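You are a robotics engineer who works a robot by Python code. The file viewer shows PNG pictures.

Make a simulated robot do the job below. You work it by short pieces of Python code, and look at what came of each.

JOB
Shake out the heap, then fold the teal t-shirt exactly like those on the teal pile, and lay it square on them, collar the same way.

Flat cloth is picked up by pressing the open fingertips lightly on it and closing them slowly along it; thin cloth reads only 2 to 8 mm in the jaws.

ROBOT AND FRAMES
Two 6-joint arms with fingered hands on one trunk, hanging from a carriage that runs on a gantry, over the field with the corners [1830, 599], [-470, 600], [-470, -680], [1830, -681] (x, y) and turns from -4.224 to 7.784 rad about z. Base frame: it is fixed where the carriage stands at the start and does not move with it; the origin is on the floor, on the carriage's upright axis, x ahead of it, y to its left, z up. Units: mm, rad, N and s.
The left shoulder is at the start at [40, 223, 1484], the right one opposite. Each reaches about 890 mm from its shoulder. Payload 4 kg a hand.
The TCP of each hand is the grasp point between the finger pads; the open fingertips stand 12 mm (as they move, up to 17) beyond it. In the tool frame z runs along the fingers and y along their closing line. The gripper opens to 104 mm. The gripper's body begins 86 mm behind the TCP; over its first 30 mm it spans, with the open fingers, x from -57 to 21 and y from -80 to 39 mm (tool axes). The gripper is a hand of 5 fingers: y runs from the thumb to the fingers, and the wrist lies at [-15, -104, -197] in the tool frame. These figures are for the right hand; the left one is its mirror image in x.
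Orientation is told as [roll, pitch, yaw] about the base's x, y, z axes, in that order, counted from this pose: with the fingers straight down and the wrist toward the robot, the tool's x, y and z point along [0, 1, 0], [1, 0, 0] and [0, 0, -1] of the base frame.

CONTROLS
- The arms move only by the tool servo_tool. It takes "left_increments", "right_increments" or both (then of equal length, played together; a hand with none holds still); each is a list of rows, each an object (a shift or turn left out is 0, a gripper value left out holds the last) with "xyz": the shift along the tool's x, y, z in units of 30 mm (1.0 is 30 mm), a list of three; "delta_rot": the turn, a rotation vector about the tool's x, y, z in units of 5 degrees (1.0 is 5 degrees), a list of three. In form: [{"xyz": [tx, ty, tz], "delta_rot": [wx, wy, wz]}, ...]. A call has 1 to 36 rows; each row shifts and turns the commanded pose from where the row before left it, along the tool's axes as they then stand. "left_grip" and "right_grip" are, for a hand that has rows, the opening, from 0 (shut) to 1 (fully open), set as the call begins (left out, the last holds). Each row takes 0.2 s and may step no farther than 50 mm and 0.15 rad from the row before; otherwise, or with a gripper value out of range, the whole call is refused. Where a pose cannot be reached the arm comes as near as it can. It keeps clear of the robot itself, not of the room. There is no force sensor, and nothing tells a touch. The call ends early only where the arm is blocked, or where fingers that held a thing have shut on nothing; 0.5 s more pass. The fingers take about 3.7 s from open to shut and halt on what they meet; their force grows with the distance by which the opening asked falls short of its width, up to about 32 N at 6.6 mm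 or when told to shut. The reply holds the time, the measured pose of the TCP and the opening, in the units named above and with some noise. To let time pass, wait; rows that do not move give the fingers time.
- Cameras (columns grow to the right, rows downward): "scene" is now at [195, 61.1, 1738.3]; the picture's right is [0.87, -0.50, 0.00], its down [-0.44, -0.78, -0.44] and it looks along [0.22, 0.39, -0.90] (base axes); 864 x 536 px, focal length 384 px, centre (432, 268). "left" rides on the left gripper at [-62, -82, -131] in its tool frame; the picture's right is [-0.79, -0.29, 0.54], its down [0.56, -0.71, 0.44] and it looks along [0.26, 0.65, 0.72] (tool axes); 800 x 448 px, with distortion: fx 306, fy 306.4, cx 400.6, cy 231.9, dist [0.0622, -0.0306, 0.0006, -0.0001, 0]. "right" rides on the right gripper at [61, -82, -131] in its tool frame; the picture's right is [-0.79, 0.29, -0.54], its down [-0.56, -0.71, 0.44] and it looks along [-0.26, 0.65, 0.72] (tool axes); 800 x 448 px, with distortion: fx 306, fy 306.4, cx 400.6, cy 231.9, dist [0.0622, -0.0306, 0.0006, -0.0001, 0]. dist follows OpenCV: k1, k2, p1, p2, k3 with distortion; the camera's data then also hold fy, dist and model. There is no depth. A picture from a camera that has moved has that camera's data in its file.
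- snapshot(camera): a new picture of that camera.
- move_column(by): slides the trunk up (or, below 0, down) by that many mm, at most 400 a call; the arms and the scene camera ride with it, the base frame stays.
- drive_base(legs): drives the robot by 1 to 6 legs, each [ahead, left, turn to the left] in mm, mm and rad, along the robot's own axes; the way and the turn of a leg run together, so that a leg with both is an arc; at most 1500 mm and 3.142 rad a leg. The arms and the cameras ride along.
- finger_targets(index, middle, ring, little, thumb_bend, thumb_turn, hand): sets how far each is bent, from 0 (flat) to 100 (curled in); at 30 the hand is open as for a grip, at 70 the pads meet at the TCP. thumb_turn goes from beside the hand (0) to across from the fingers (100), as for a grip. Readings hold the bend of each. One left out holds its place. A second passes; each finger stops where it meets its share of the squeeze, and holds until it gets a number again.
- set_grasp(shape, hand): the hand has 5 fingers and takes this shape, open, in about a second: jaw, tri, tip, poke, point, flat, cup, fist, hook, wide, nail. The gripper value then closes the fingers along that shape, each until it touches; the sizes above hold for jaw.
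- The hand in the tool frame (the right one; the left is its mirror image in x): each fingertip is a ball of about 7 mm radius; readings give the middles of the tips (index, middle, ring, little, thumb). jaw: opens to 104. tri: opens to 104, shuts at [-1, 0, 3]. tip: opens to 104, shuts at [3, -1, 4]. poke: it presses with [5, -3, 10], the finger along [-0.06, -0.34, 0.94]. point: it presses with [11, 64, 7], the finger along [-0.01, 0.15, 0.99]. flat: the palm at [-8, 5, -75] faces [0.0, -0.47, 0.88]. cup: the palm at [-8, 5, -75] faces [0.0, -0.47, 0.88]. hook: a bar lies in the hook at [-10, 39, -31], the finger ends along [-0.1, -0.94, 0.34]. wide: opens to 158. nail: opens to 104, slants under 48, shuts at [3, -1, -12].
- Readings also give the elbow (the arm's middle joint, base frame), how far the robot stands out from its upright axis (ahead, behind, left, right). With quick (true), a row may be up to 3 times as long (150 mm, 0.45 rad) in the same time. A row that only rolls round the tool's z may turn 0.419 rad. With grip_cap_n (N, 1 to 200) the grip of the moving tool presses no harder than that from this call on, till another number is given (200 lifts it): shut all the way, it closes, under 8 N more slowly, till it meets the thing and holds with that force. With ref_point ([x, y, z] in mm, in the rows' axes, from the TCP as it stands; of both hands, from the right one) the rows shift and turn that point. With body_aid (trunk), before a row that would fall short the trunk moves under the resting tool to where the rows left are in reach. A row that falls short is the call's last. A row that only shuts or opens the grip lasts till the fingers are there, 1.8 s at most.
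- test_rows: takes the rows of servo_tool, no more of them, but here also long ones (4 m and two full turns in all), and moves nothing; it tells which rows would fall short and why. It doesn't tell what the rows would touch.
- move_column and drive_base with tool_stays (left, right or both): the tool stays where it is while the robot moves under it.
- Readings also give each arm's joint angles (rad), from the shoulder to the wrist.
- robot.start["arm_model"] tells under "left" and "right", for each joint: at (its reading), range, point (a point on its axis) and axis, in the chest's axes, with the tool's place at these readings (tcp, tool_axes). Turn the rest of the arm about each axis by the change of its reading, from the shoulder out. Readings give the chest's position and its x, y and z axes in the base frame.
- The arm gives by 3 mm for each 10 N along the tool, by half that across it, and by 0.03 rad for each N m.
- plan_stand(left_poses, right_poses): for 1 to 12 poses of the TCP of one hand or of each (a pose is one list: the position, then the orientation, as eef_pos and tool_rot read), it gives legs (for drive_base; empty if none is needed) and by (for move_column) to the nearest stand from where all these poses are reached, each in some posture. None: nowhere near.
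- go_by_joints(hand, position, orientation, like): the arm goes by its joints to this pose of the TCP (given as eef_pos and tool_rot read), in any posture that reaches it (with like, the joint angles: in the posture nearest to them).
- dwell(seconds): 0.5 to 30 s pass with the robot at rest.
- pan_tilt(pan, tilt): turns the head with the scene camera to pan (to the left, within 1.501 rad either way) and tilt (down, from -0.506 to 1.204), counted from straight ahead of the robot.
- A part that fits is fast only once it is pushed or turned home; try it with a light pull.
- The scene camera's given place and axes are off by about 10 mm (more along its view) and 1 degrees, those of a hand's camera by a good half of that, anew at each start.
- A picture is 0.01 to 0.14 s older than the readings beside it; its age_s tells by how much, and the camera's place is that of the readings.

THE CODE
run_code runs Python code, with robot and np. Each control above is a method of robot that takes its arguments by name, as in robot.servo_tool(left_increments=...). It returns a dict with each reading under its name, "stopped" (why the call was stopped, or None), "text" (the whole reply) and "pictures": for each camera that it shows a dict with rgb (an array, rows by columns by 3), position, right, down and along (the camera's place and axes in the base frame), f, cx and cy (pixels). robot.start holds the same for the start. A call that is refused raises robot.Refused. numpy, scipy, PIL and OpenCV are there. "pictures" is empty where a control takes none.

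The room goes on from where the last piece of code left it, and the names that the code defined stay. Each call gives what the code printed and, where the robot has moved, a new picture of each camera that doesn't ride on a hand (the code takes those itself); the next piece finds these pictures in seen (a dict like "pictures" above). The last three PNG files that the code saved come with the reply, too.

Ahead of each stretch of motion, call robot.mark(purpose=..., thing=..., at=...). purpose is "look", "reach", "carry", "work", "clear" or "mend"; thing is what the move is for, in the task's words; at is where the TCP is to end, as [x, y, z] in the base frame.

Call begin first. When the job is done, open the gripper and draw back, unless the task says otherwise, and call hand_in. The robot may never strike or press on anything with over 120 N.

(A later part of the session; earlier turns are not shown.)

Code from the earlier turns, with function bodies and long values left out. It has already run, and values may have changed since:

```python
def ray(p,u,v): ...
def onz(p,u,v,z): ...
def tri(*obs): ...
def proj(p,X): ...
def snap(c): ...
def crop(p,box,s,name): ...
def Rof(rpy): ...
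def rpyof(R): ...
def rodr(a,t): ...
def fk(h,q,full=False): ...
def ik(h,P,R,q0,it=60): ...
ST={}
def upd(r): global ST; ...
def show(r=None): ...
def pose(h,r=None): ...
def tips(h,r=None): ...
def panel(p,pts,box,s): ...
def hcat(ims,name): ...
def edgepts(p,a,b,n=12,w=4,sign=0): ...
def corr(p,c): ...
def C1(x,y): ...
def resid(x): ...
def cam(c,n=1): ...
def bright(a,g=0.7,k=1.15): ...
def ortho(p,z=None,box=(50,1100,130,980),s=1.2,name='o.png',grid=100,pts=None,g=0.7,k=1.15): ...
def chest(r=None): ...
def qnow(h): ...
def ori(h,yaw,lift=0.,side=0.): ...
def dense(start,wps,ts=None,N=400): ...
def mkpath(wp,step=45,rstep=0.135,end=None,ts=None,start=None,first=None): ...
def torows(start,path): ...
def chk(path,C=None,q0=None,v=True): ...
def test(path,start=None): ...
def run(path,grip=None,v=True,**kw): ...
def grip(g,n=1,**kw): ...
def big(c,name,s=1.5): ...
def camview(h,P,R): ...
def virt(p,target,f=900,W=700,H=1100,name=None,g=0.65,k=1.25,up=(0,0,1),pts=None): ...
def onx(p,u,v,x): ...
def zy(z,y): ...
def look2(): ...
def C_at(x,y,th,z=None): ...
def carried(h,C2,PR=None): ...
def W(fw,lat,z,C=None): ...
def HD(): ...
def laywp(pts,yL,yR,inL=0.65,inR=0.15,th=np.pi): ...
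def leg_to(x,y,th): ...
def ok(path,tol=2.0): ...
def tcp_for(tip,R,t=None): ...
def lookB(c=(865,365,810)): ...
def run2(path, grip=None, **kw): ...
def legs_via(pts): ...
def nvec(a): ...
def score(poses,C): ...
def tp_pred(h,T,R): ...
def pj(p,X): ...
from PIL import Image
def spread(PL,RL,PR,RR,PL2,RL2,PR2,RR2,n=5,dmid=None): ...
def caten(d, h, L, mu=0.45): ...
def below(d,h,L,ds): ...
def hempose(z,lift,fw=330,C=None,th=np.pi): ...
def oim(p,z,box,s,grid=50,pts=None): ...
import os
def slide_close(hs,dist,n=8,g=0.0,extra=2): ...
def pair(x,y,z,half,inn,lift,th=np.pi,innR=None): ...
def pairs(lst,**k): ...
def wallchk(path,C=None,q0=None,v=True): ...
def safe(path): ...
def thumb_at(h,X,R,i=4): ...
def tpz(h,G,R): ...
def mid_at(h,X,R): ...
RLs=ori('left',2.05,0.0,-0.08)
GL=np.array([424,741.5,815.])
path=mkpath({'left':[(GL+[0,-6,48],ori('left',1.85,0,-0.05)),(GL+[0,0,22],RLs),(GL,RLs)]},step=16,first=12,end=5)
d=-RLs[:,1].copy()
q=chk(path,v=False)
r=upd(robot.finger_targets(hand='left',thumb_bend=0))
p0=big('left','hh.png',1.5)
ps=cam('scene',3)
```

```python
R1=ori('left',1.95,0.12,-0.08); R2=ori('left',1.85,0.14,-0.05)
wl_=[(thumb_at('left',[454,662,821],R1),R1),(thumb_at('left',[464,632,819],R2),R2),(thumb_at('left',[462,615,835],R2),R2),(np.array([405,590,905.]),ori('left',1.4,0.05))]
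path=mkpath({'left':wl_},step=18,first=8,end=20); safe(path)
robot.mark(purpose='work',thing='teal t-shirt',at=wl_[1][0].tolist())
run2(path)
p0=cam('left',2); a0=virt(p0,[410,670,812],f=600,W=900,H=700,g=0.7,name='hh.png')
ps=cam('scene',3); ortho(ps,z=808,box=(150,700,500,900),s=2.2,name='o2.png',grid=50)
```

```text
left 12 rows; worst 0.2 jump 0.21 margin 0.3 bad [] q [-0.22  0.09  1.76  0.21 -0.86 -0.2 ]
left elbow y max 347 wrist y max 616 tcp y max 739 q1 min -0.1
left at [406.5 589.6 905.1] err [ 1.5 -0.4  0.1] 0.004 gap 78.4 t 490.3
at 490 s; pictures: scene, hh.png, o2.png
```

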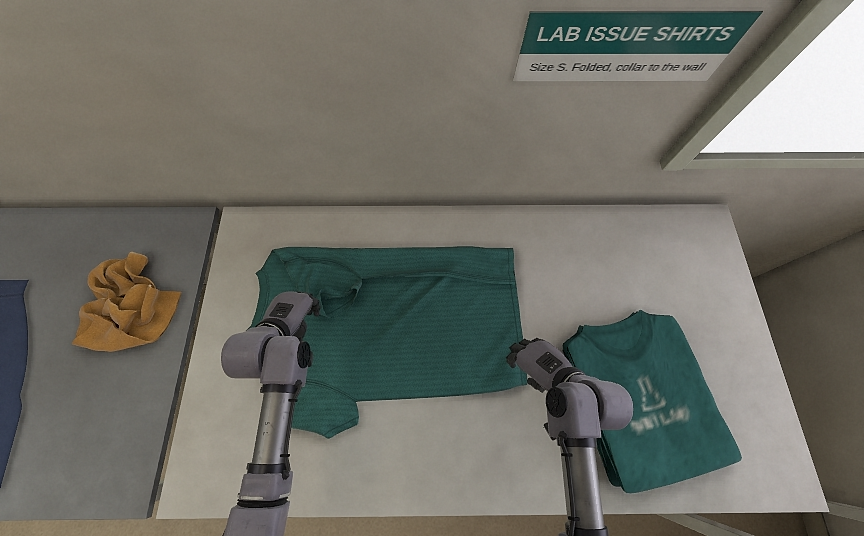

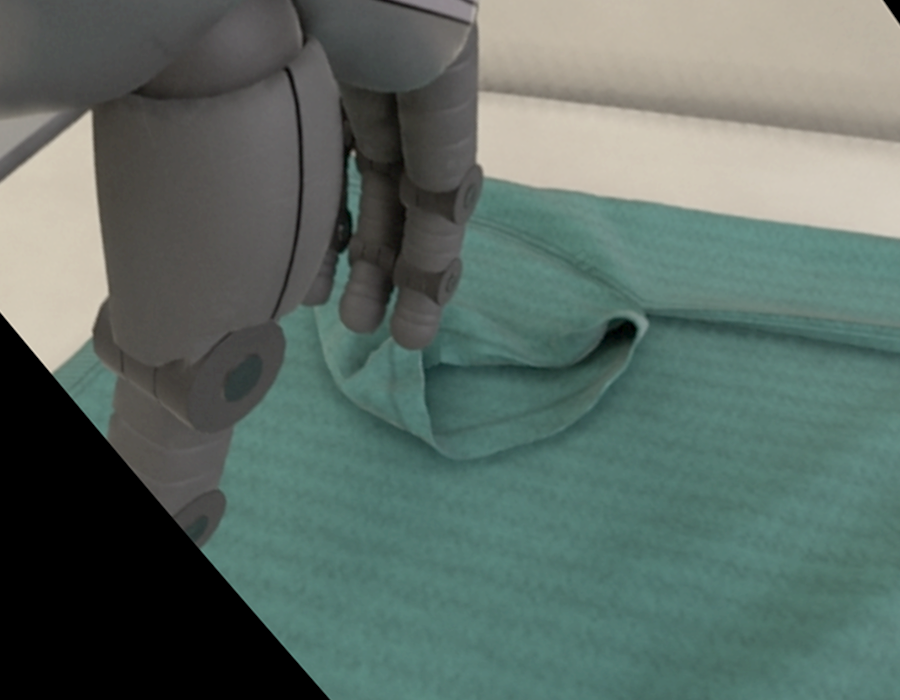

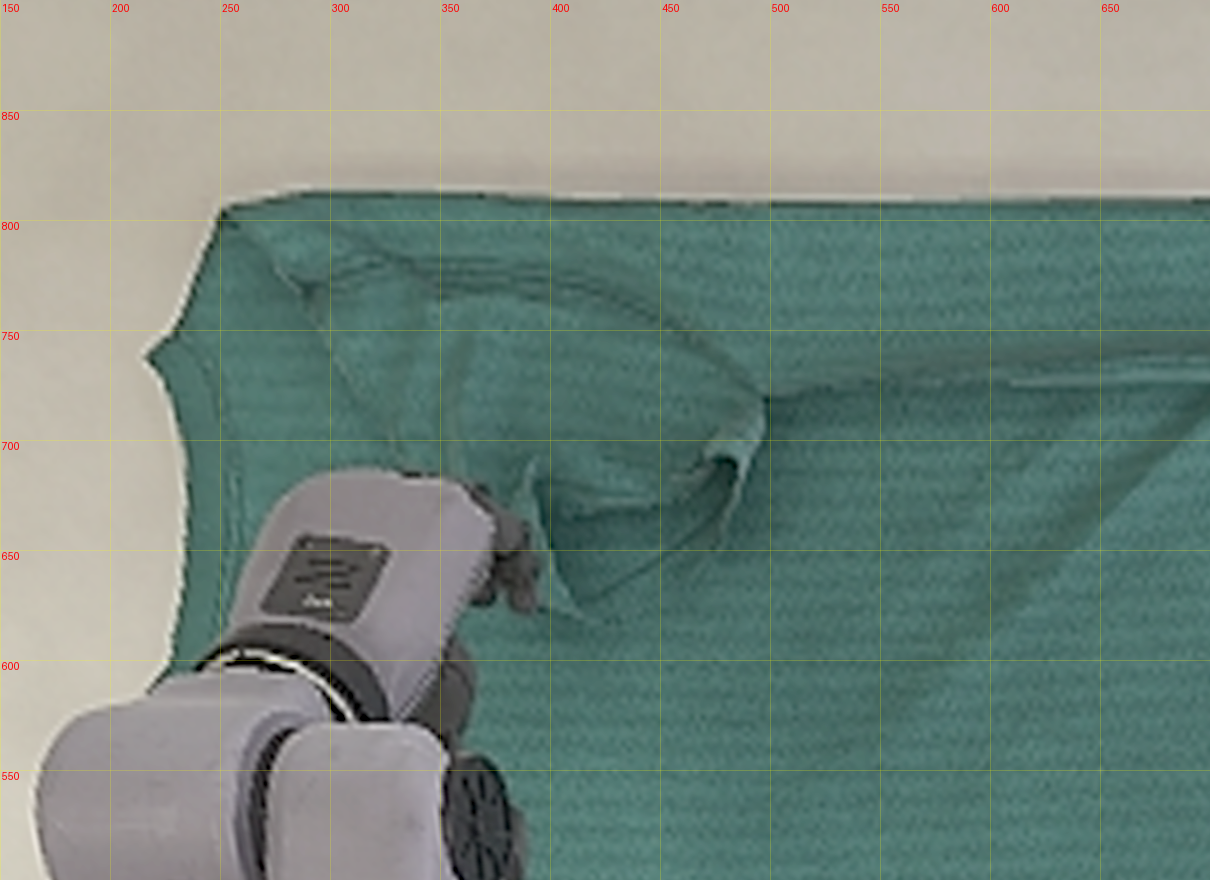

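```python
R1=ori('left',0.25,0.05)
path=mkpath({'left':[(np.array([388,660,885.]),R1)]},step=25,first=12,end=15); safe(path)
robot.mark(purpose='reach',thing='teal t-shirt',at=[392,668,826])
run2(path,grip={'left':0.42}); print(ST['left_shape'],ST['left_bend'])
p1=cam('left',3); a1=virt(p1,[395,665,818],f=1000,W=900,H=700,g=0.7)
a0=virt(p0,[395,665,818],f=1100,W=700,H=700,g=0.7); hcat([a0['im'],a1['im']],'hh.png')
```

```text
left 9 rows; worst 0.1 jump 0.15 margin 0.54 bad [] q [ 0.35  0.28  1.08  0.97 -1.4  -1.55]
left elbow y max 357 wrist y max 646 tcp y max 660 q1 min 0.14
left at [386.7 660.2 884.7] err [-1.3  0.2 -0.3] 0.002 gap 43.4 t 492.5
jaw [53.0, 53.0, 53.0, 53.0, 54.0, 100.0]
at 493 s; pictures: scene, hh.png
```

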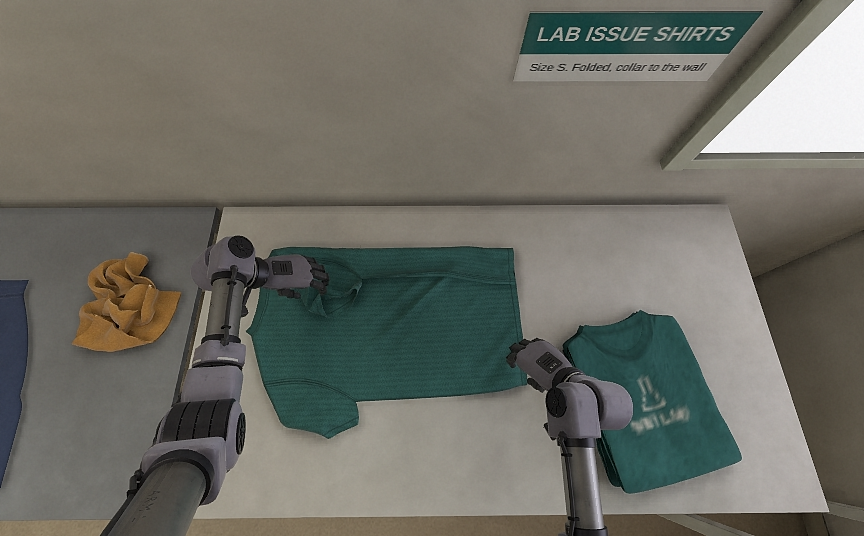

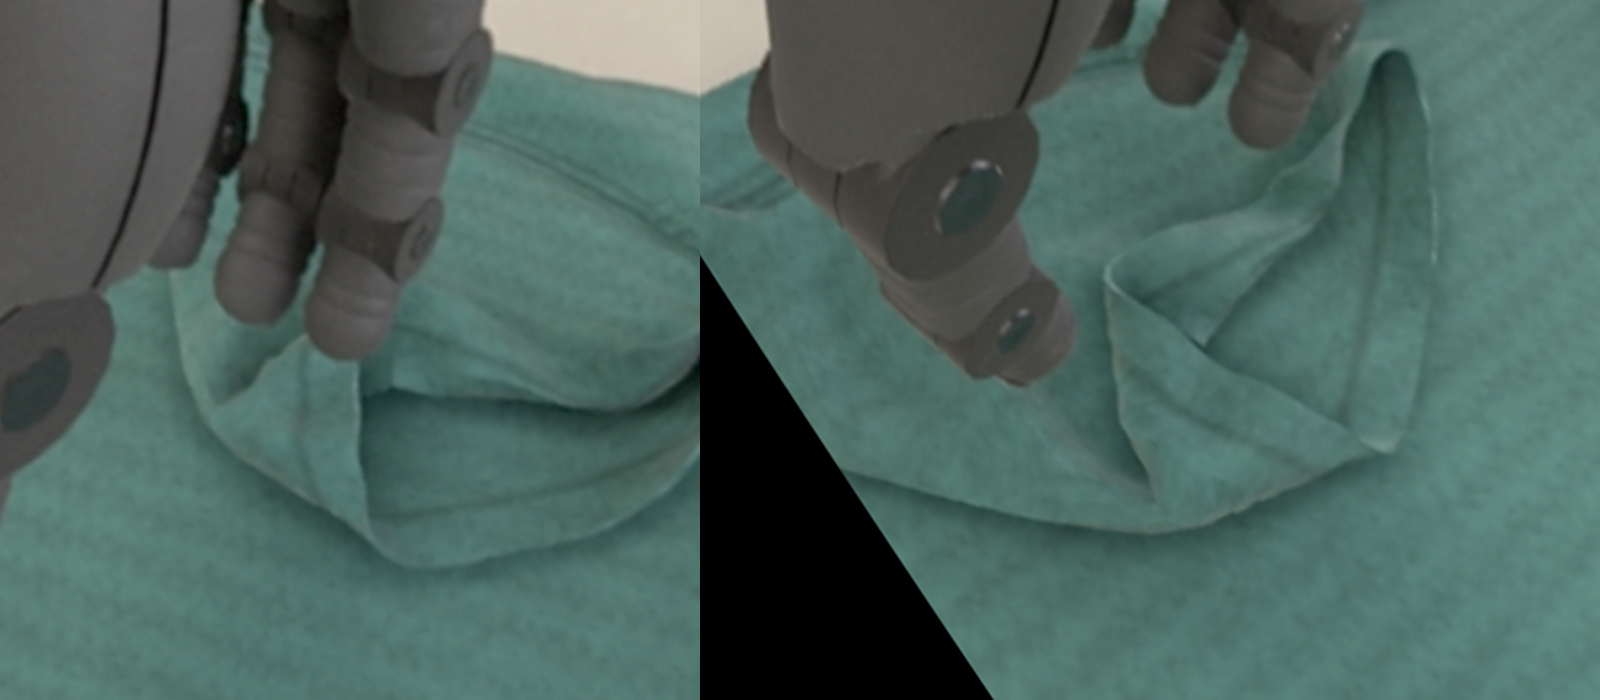

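```python
ps=cam('scene',4); pl=cam('left',3); pr=cam('right',3)
ortho(ps,z=806,box=(120,1000,230,900),s=1.5,name='a.png',grid=50)
hcat([Image.fromarray(bright(pl['rgb'])),Image.fromarray(bright(pr['rgb']))],'b.png')
Image.fromarray(bright(ps['rgb'])).resize((1296,804),Image.BICUBIC).save('c.png')
show()
```

```text
time_s 492.5; left_eef_pos [386.7, 660.2, 884.7]; left_tool_rot [0.0, -0.052, 0.251]; left_finger_gap 43.4; right_eef_pos [876.1, 471.5, 899.6]; right_tool_rot [-0.002, 0.002, 2.216]; right_finger_gap 35.0; robot x, y, heading [682.7, 173.1, 1.565]; chest position [682.9, 173.8, 1483.4]; trunk travel left (down, up) [-656.0, 144.0];
at 493 s; pictures: a.png, b.png, c.png
```

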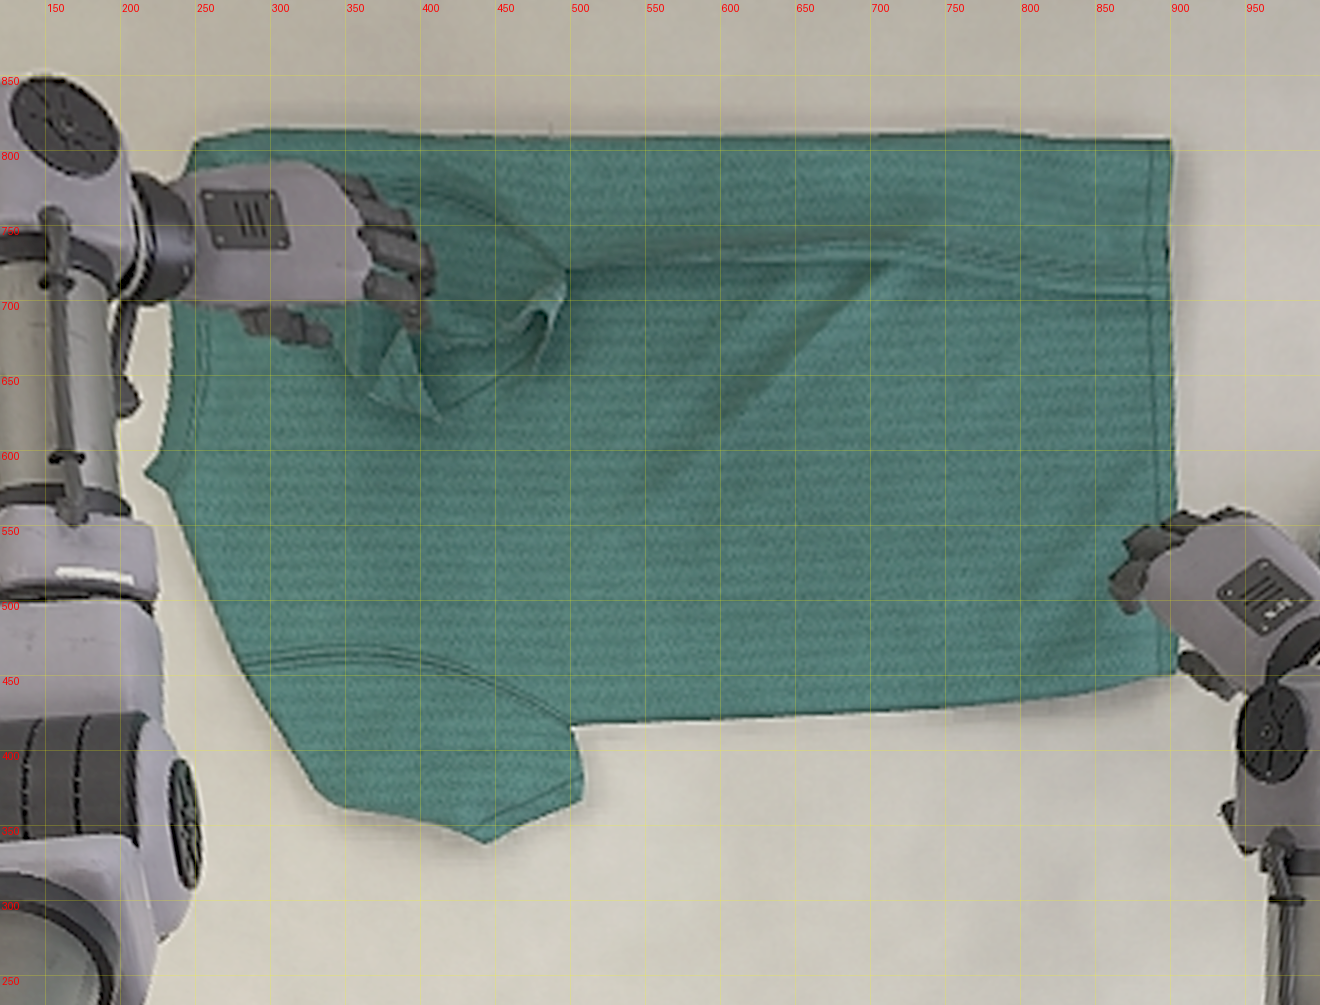

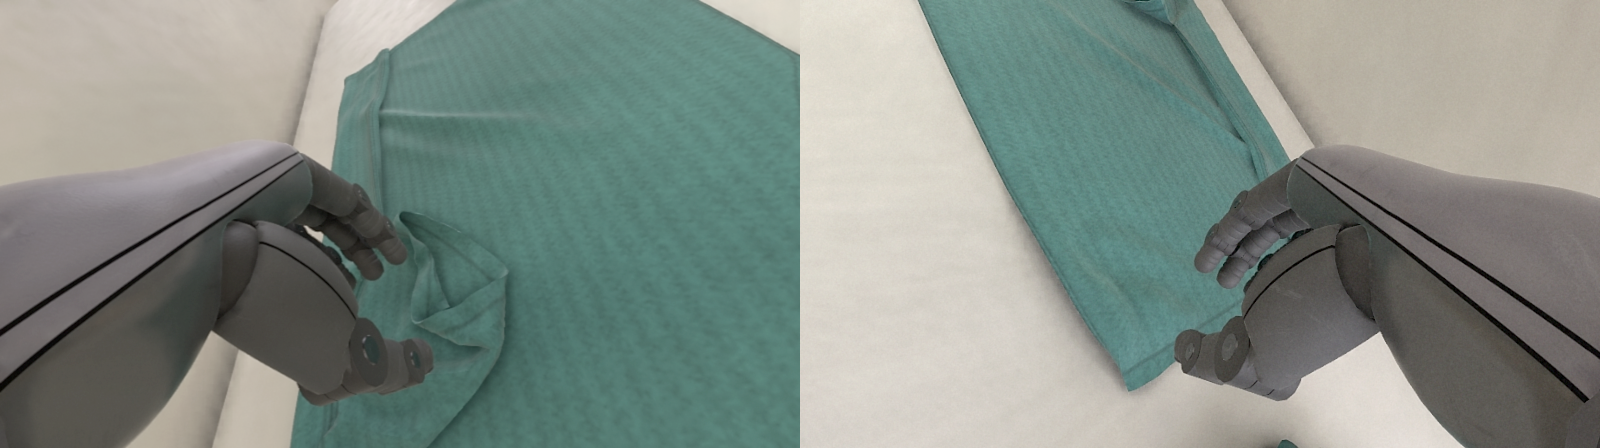

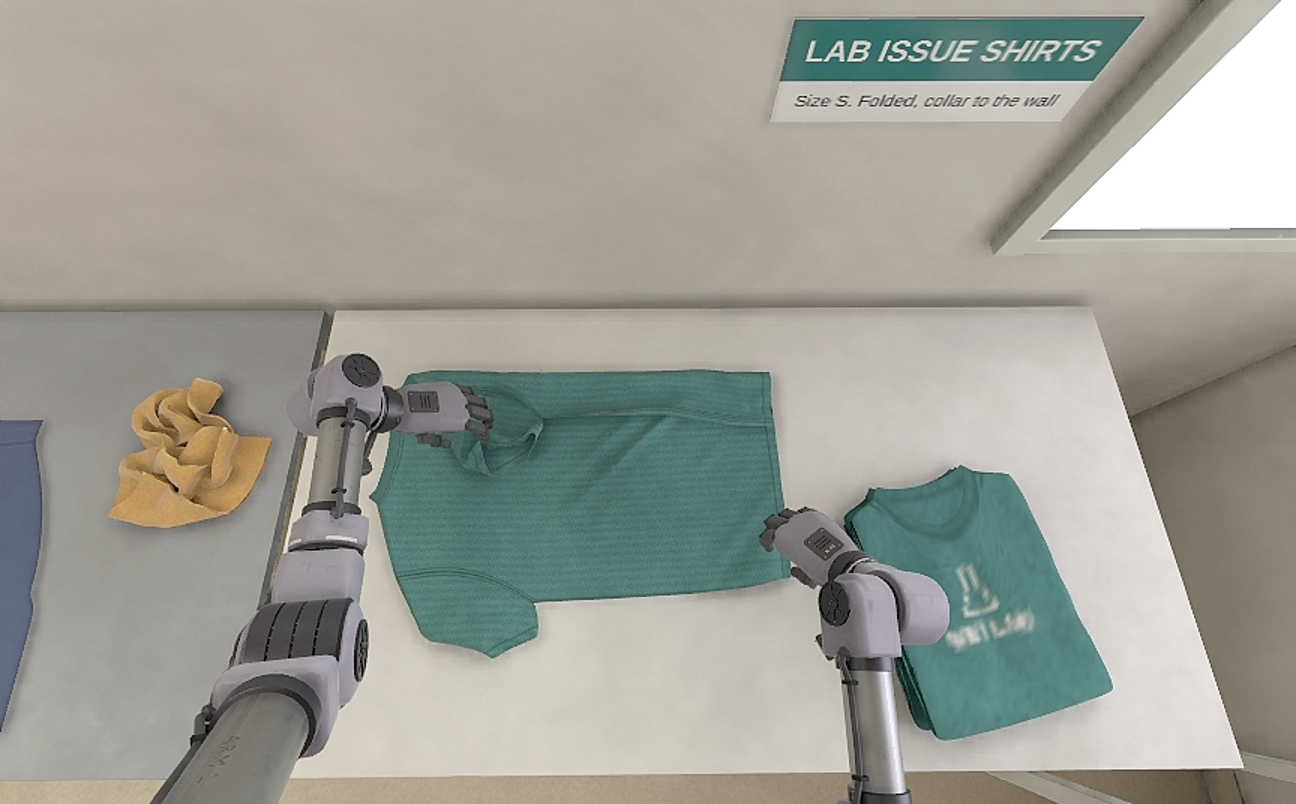

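```python
vl=virt(pl,(410,665,820),f=1100,W=800,H=800)
vs=virt(ps,(410,665,820),f=3000,W=800,H=800)
hcat([vl['im'],vs['im']],'a.png')
print(tips('left').round(0))
```

```text
[[417. 660. 883.]
 [412. 677. 882.]
 [409. 695. 887.]
 [402. 714. 898.]
 [359. 653. 880.]]
at 493 s; pictures: a.png
```

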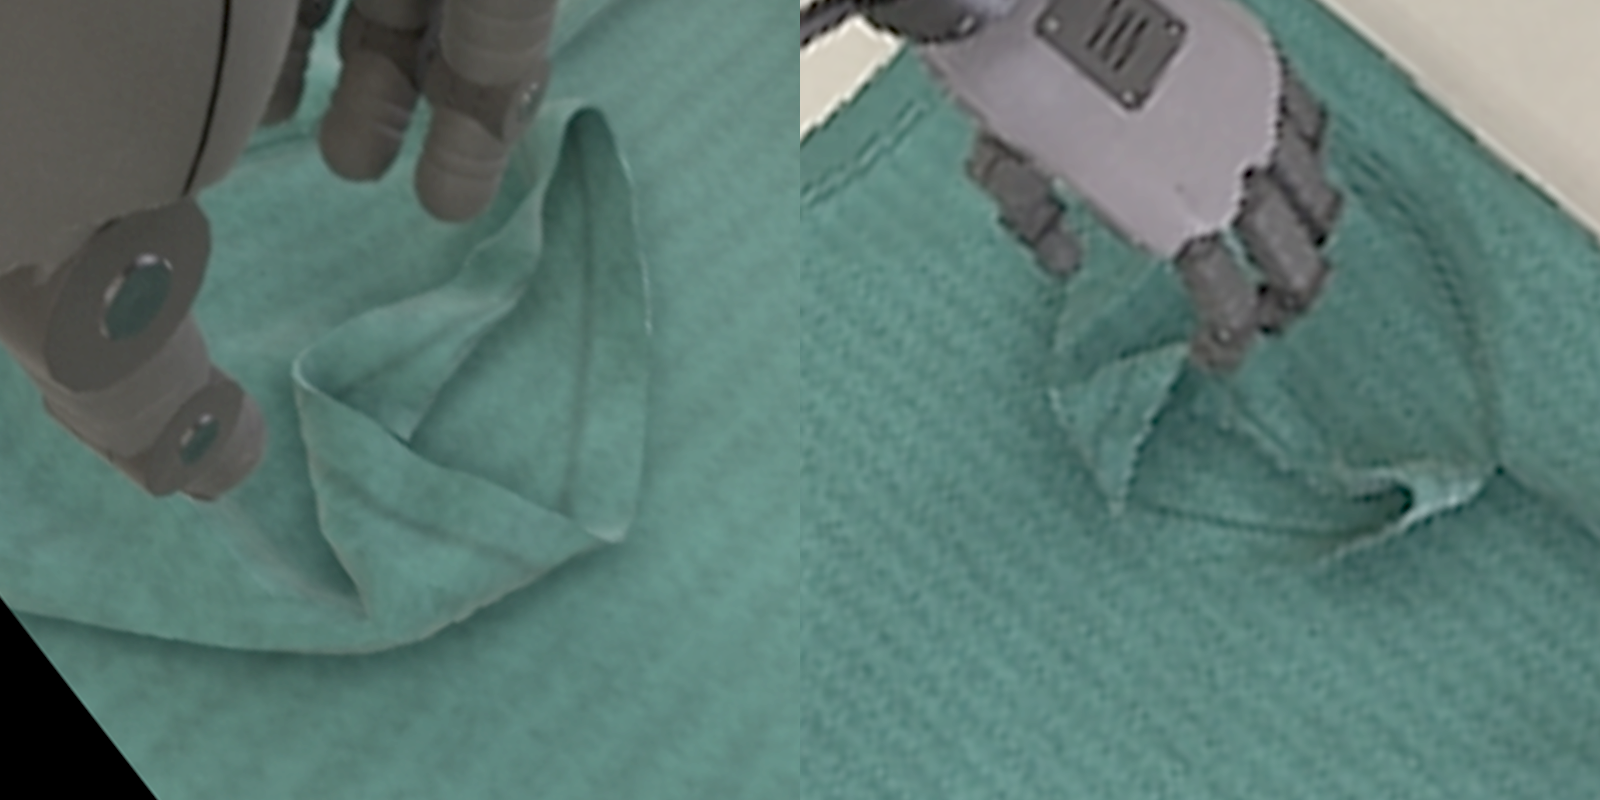

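```python
for nm,a,b in [('tip',(298,370),(388,345)),('hingeR',(622,540),(318,513)),('hingeL',(368,620),(256,392)),('cuffbottom',(585,105),(640,470))]:
    X,e=tri((vl,*a),(vs,*b)); print(nm,X.round(0),np.round(e,1))
```

```text
tip [396. 676. 832.] [2.7 2.7]
hingeR [417. 615. 819.] [2.3 2.3]
hingeL [372. 635. 818.] [0.8 0.8]
cuffbottom [491. 689. 837.] [5.6 5.6]
at 493 s; pictures: none, as the robot has not moved
```

```python
R=ori('left',0.25,0.03)
robot.mark(purpose='reach',thing='far sleeve cuff of the teal t-shirt',at=[394,668,825])
p=mkpath({'left':[(np.array([394,668,825.]),R)]},end=10)
safe(p); run(p)
grip({'left':0.0},n=1)
pl=cam('left',2); ps=cam('scene',2)
vl=virt(pl,(400,660,820),f=900,W=800,H=800); vs=virt(ps,(410,665,820),f=3000,W=800,H=800)
hcat([vl['im'],vs['im']],'a.png')
```

```text
left 3 rows; worst 0.2 jump 0.2 margin 0.47 bad [] q [ 0.59  0.22  0.51  0.94 -1.19 -1.84]
left elbow y max 426 wrist y max 655 tcp y max 668 q1 min 0.22
left at [394.3 667.  825.2] err [ 0.3 -1.   0.2] 0.003 gap 43.4 t 493.6
left gap 0.0 pos [394.2, 667.9, 825.2] bend [71.0, 70.0, 72.0, 72.0, 70.0, 100.0] t 496.3
at 496 s; pictures: scene, a.png
```

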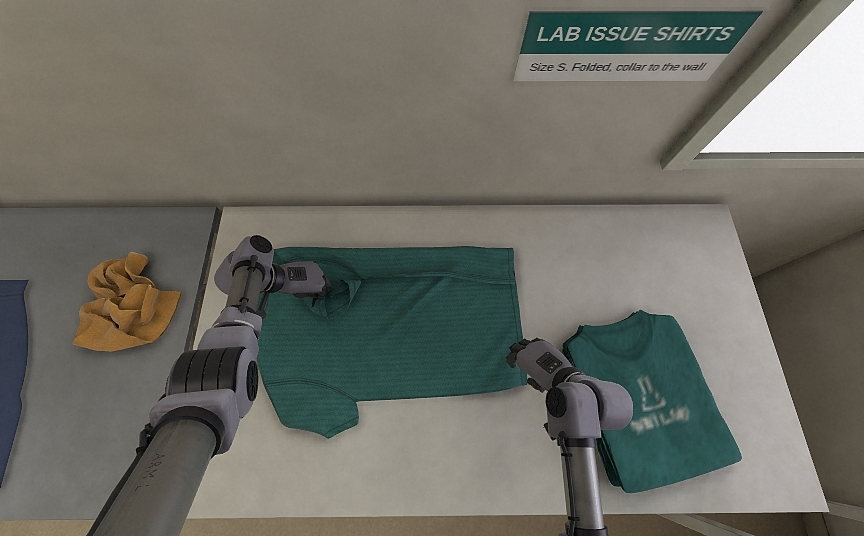

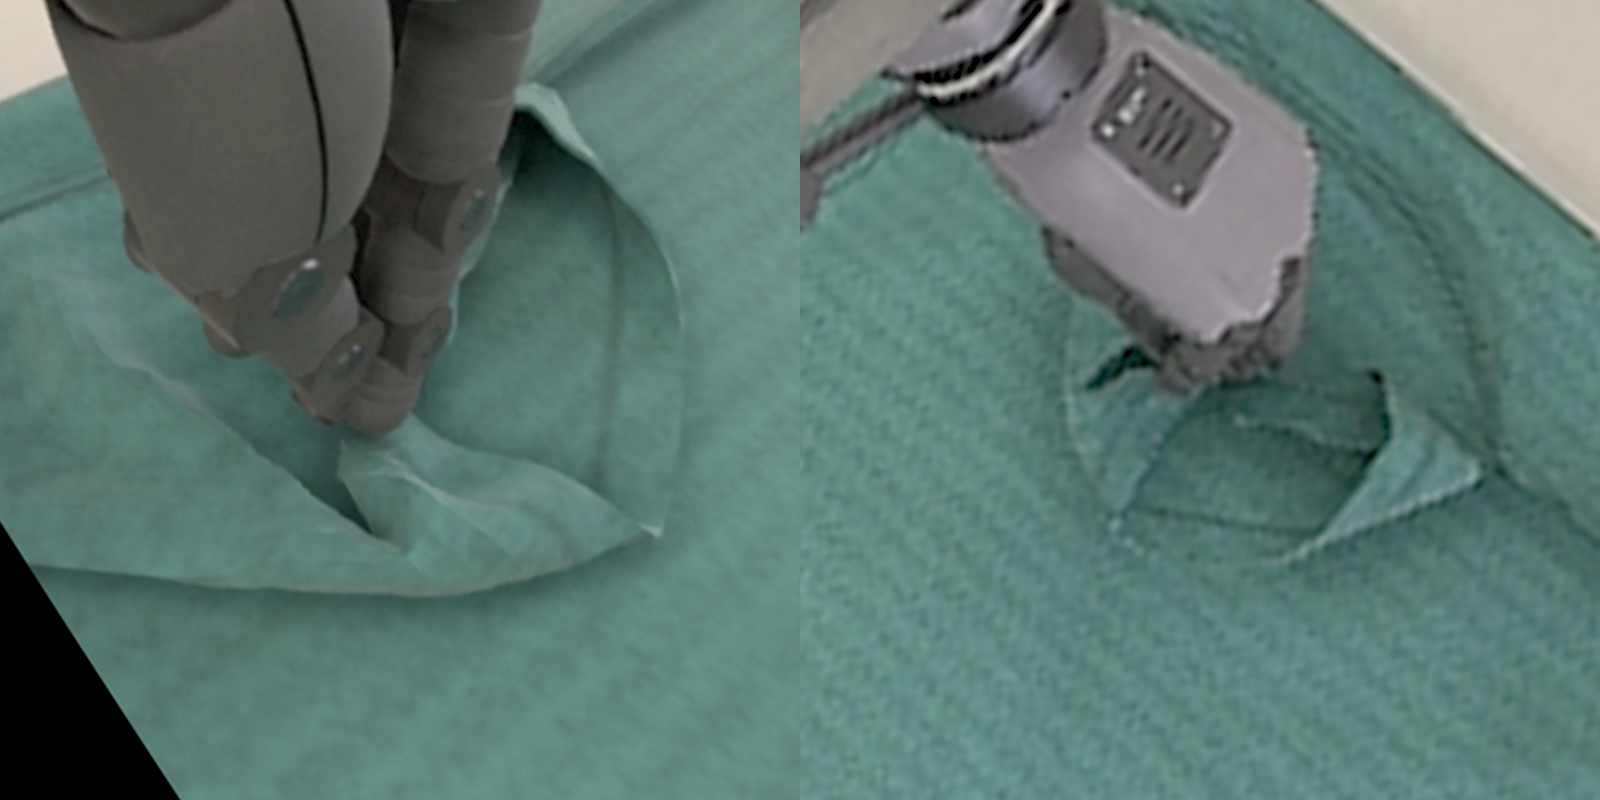

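```python
robot.mark(purpose='work',thing='far sleeve cuff of the teal t-shirt',at=[368,603,826])
p=mkpath({'left':[(np.array([390,655,843.]),R),(np.array([379,628,846.]),R)]},step=22)
safe(p); run(p)
pl=cam('left',2); ps=cam('scene',2)
vl=virt(pl,(400,640,820),f=900,W=800,H=800); vs=virt(ps,(410,665,820),f=3000,W=800,H=800)
hcat([vl['im'],vs['im']],'a.png')
```

```text
left 3 rows; worst 0.1 jump 0.28 margin 0.64 bad [] q [ 0.29  0.28  1.03  0.97 -1.33 -1.63]
left elbow y max 385 wrist y max 646 tcp y max 659 q1 min 0.24
left at [378.7 627.5 846.2] err [-0.3 -0.5  0.2] 0.005 gap 0.0 t 497.5
at 498 s; pictures: scene, a.png
```

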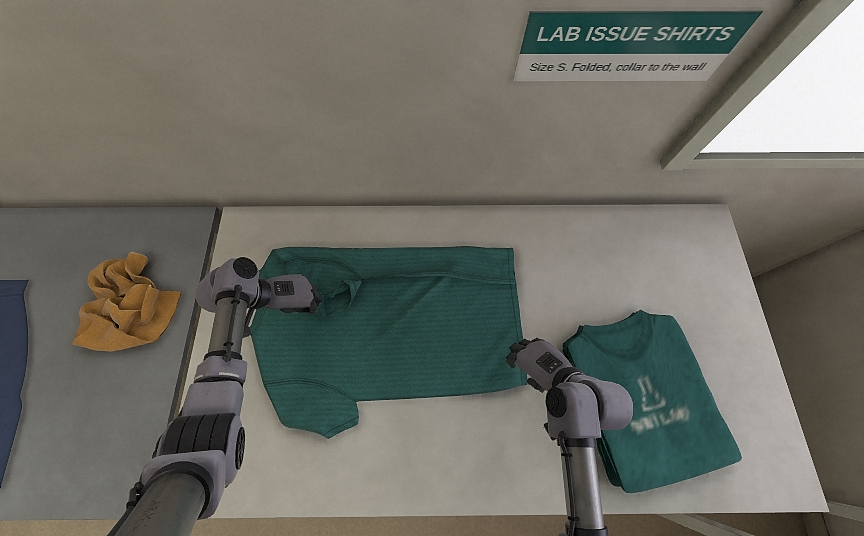

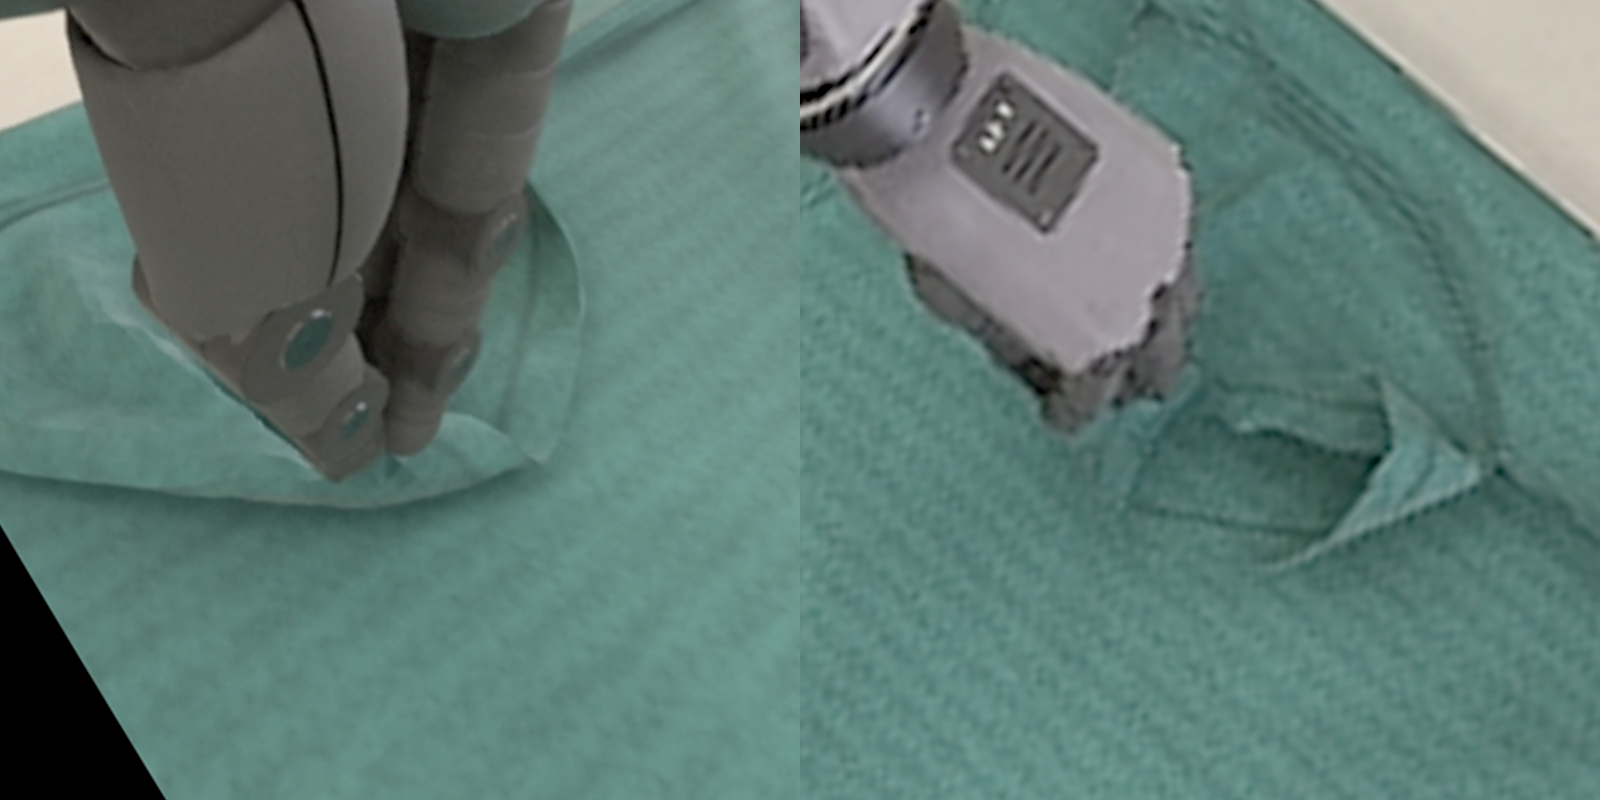

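```python
robot.mark(purpose='mend',thing='far sleeve cuff of the teal t-shirt',at=[412,712,850])
p=mkpath({'left':[(np.array([392,665,858.]),R),(np.array([412,712,852.]),R)]},step=40)
safe(p); run(p)
pl=cam('left',3); ps=cam('scene',4)
vl=virt(pl,(420,660,820),f=800,W=800,H=800); vs=virt(ps,(420,665,820),f=3000,W=800,H=800)
hcat([vl['im'],vs['im']],'a.png')
```

```text
left 3 rows; worst 5.5 jump 0.53 margin 0.2 bad [2] q [ 0.8   0.18  0.23  0.9  -1.13 -1.89]
left elbow y max 478 wrist y max 694 tcp y max 712 q1 min 0.18
left hand would fall short: row 3 (row 3: the arm is stretched; short by 10.0 mm and 0.0 rad; the last pose is in reach with the trunk moved by -100.0 mm; with body_aid the robot looks for a place from which the rows are in reach)
left fingertips at the last pose, as now bent (base frame): [[419.0, 708.0, 847.0], [414.0, 723.0, 847.0], [409.0, 738.0, 851.0], [406.0, 756.0, 863.0], [408.0, 712.0, 848.0]]
Traceback (most recent call last):
  File "code186", line 3, in <module>
    safe(p); run(p)
    ~~~~^^^
  File "code141", line 10, in safe
    chk(path); w,o=wallchk(path); ok(path)
                                  ~~^^^^^^
  File "code70", line 5, in ok
    if 'every row is in reach' not in r['text']: print(r['text'][:500]);raise RuntimeError('not in reach')
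                                                                        ^^^^^^^^^^^^^^^^^^^^^^^^^^^^^^^^^^
RuntimeError: not in reach
at 498 s; pictures: scene
```

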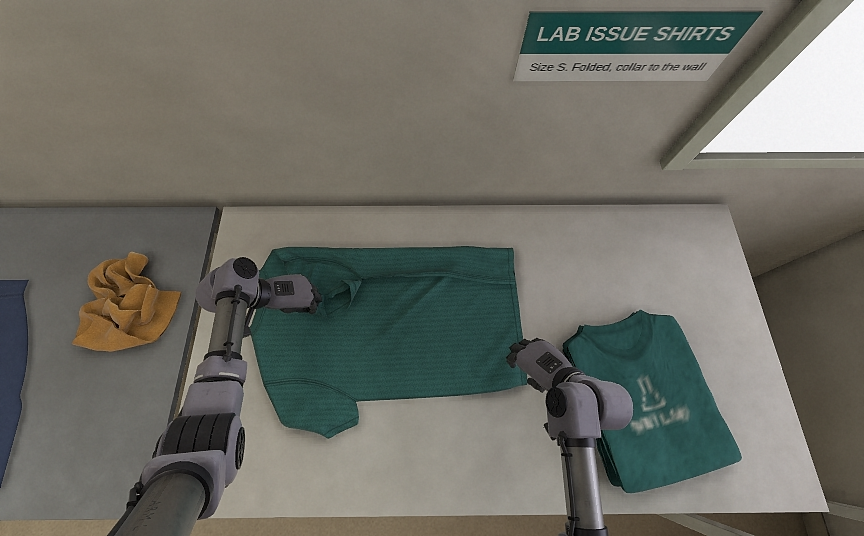

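```python
R=ori('left',1.15,0.0)
robot.mark(purpose='mend',thing='far sleeve cuff of the teal t-shirt',at=[392,670,868])
p=mkpath({'left':[(np.array([392,670,868.]),R)]},step=40)
safe(p); run(p,grip={'left':0.7})
pl=cam('left',3); ps=cam('scene',4)
vl=virt(pl,(420,670,820),f=900,W=800,H=800); vs=virt(ps,(420,665,820),f=3000,W=800,H=800)
hcat([vl['im'],vs['im']],'a.png'); print(tips('left').round(0))
ortho(pl,z=818,box=(300,560,540,800),s=3.5,name='b.png',grid=20)
```

```text
left 7 rows; worst 0.0 jump 0.16 margin 0.56 bad [] q [ 0.1   0.15  1.36  0.49 -0.9  -0.58]
left elbow y max 326 wrist y max 607 tcp y max 670 q1 min 0.15
left at [392.4 670.9 867.6] err [ 0.4  0.9 -0.4] 0.006 gap 70.4 t 500.0
[[418. 706. 863.]
 [400. 714. 863.]
 [383. 723. 867.]
 [363. 732. 880.]
 [374. 630. 864.]]
at 500 s; pictures: scene, a.png, b.png
```

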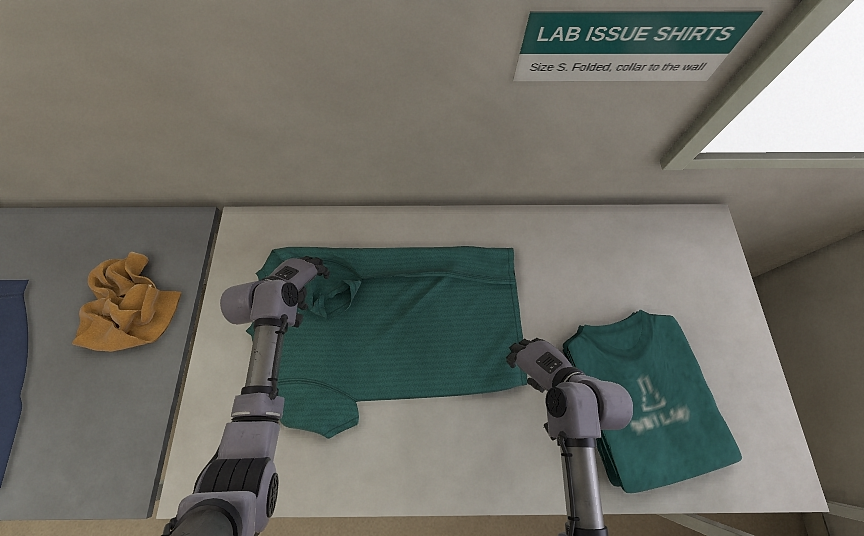

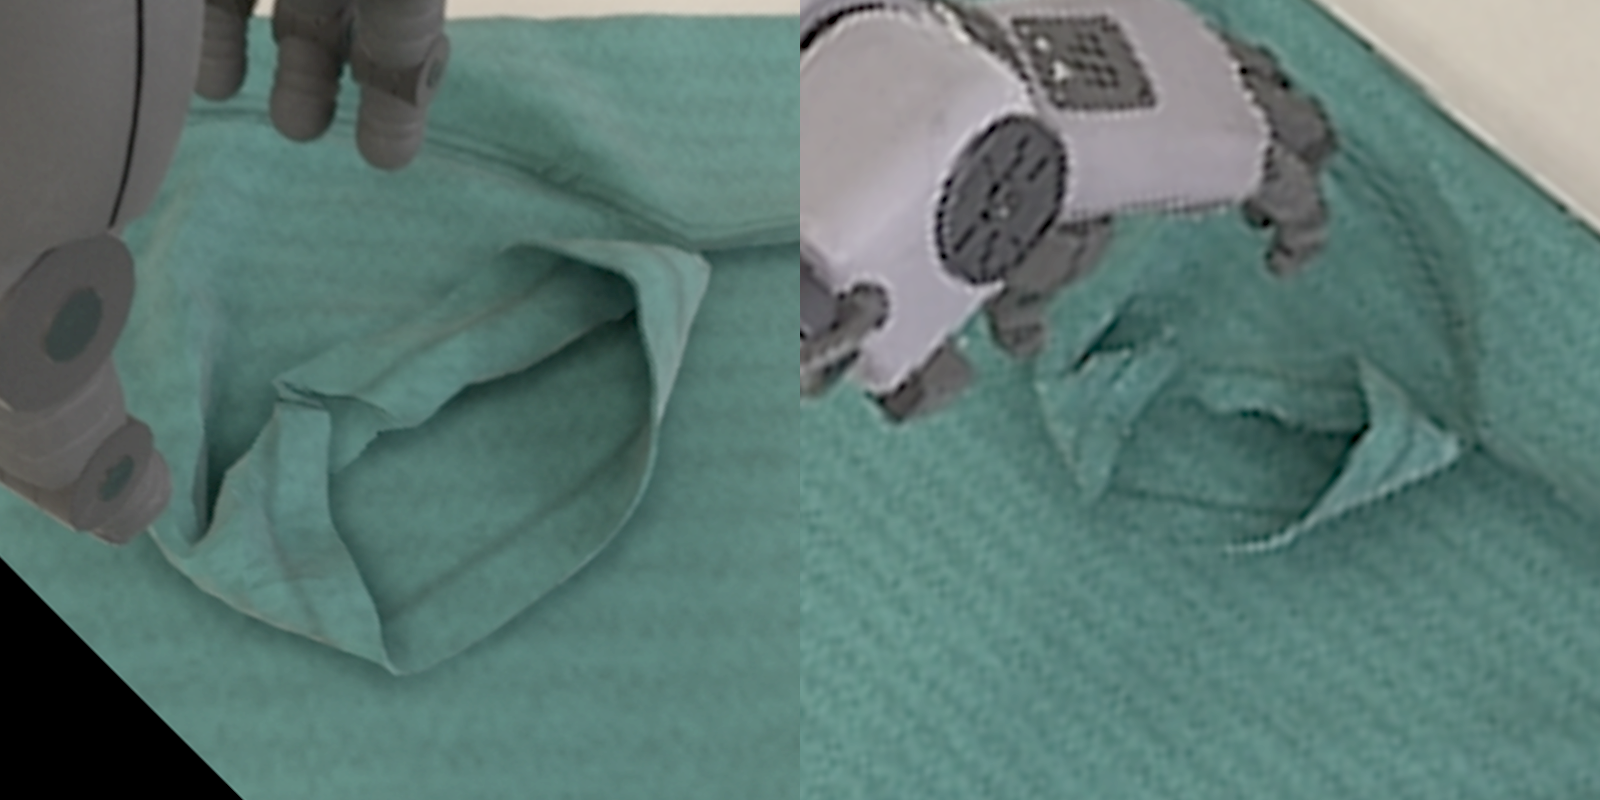

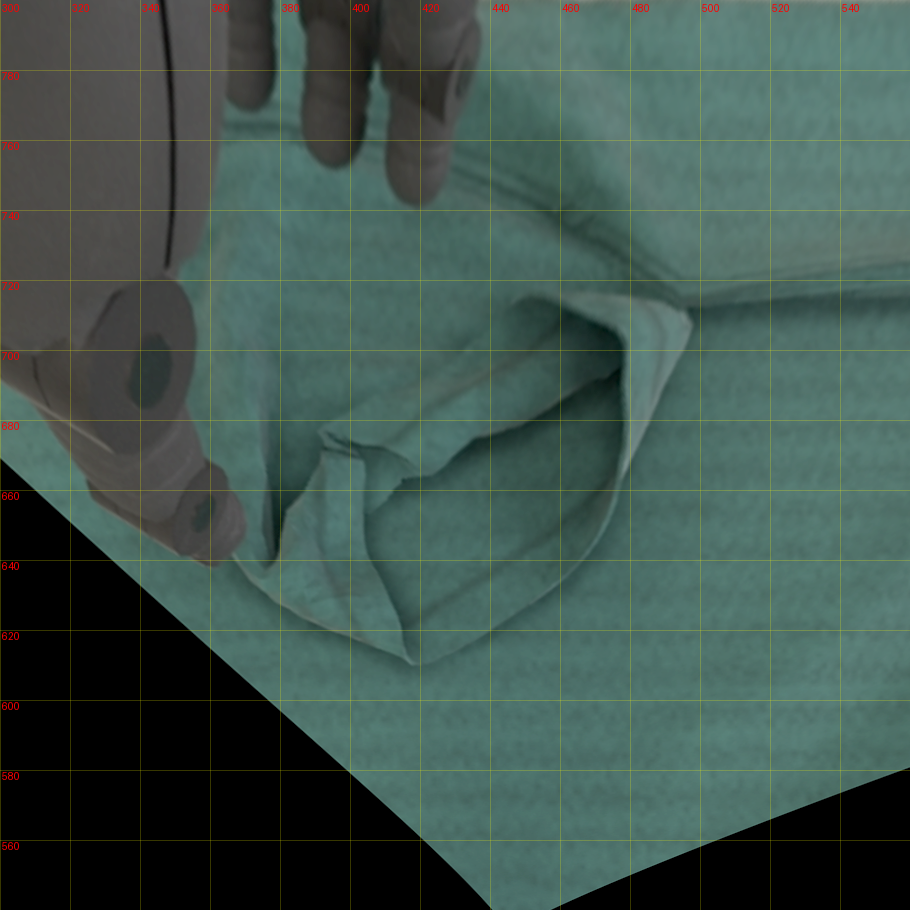

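```python
for nm,a,b in [('tip',(278,385),(375,345)),('hingeR',(395,672),(300,502)),('valley',(205,540),(278,372)),('cuffbottom',(515,245),(562,358)),('cbR',(708,262),(660,440)),('hem mid',(420,425),(435,412)),('hem end',(635,315),(567,428))]:
    X,e=tri((vl,*a),(vs,*b)); print(nm,X.round(0),np.round(e,1))
print(pl['position'],ps['position'])
```

```text
tip [393. 681. 806.] [3.2 3.2]
hingeR [418. 614. 814.] [2.7 2.7]
valley [365. 661. 763.] [1.3 1.3]
cuffbottom [450. 714. 819.] [0.5 0.5]
cbR [496. 710. 820.] [2.5 2.5]
hem mid [425. 677. 794.] [0.3 0.3]
hem end [472. 689. 829.] [3.1 3.1]
[417.53  571.021 996.16 ] [ 675.049  378.814 1754.306]
at 500 s; pictures: none, as the robot has not moved
```

```python
R=ori('left',1.25,0.0)
ft=np.array(ST['left_fingertips']); mid=(ft[0]+ft[1])/2
def fm(X,R): return np.array(X,float)-R@mid
wp=[(fm([406,705,830],R),R),(fm([404,696,814.3],R),R),(fm([396,668,814.3],R),R),(fm([384,625,814.5],R),R),(fm([374,590,814.5],R),R),(fm([370,575,835],R),R),(fm([372,572,870],R),R)]
robot.mark(purpose='mend',thing='far sleeve cuff of the teal t-shirt',at=wp[-1][0].round().tolist())
p=mkpath({'left':wp},step=16)
print([ (q[0]+q[1]@mid).round(1).tolist() for q in p['left']])
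safe(p); run(p)
pl=cam('left',3); ps=cam('scene',4)
hcat([oim(pl,815,(300,560,540,800),3.2,20),oim(ps,812,(300,560,540,800),3.2,20)],'a.png'); os.remove('_t.png')
```

```text
[[408.0, 709.3, 848.4], [406.5, 706.0, 833.8], [405.3, 701.1, 819.7], [402.1, 689.0, 814.3], [397.9, 674.6, 814.3], [393.8, 660.2, 814.3], [389.8, 645.7, 814.4], [385.7, 631.2, 814.5], [381.7, 616.8, 814.5], [377.5, 602.3, 814.5], [373.4, 587.9, 814.9], [370.7, 578.4, 825.9], [370.0, 574.2, 840.2], [370.4, 572.5, 855.1], [372.0, 572.0, 870.0]]
left 15 rows; worst 0.2 jump 0.07 margin 0.52 bad [] q [-0.34  0.28  1.76  0.49 -0.8  -0.37]
left elbow y max 282 wrist y max 577 tcp y max 669 q1 min 0.12
left at [358.7 531.1 875.3] err [-0.7 -0.2  0.8] 0.01 gap 70.4 t 503.4
at 503 s; pictures: scene, a.png
```

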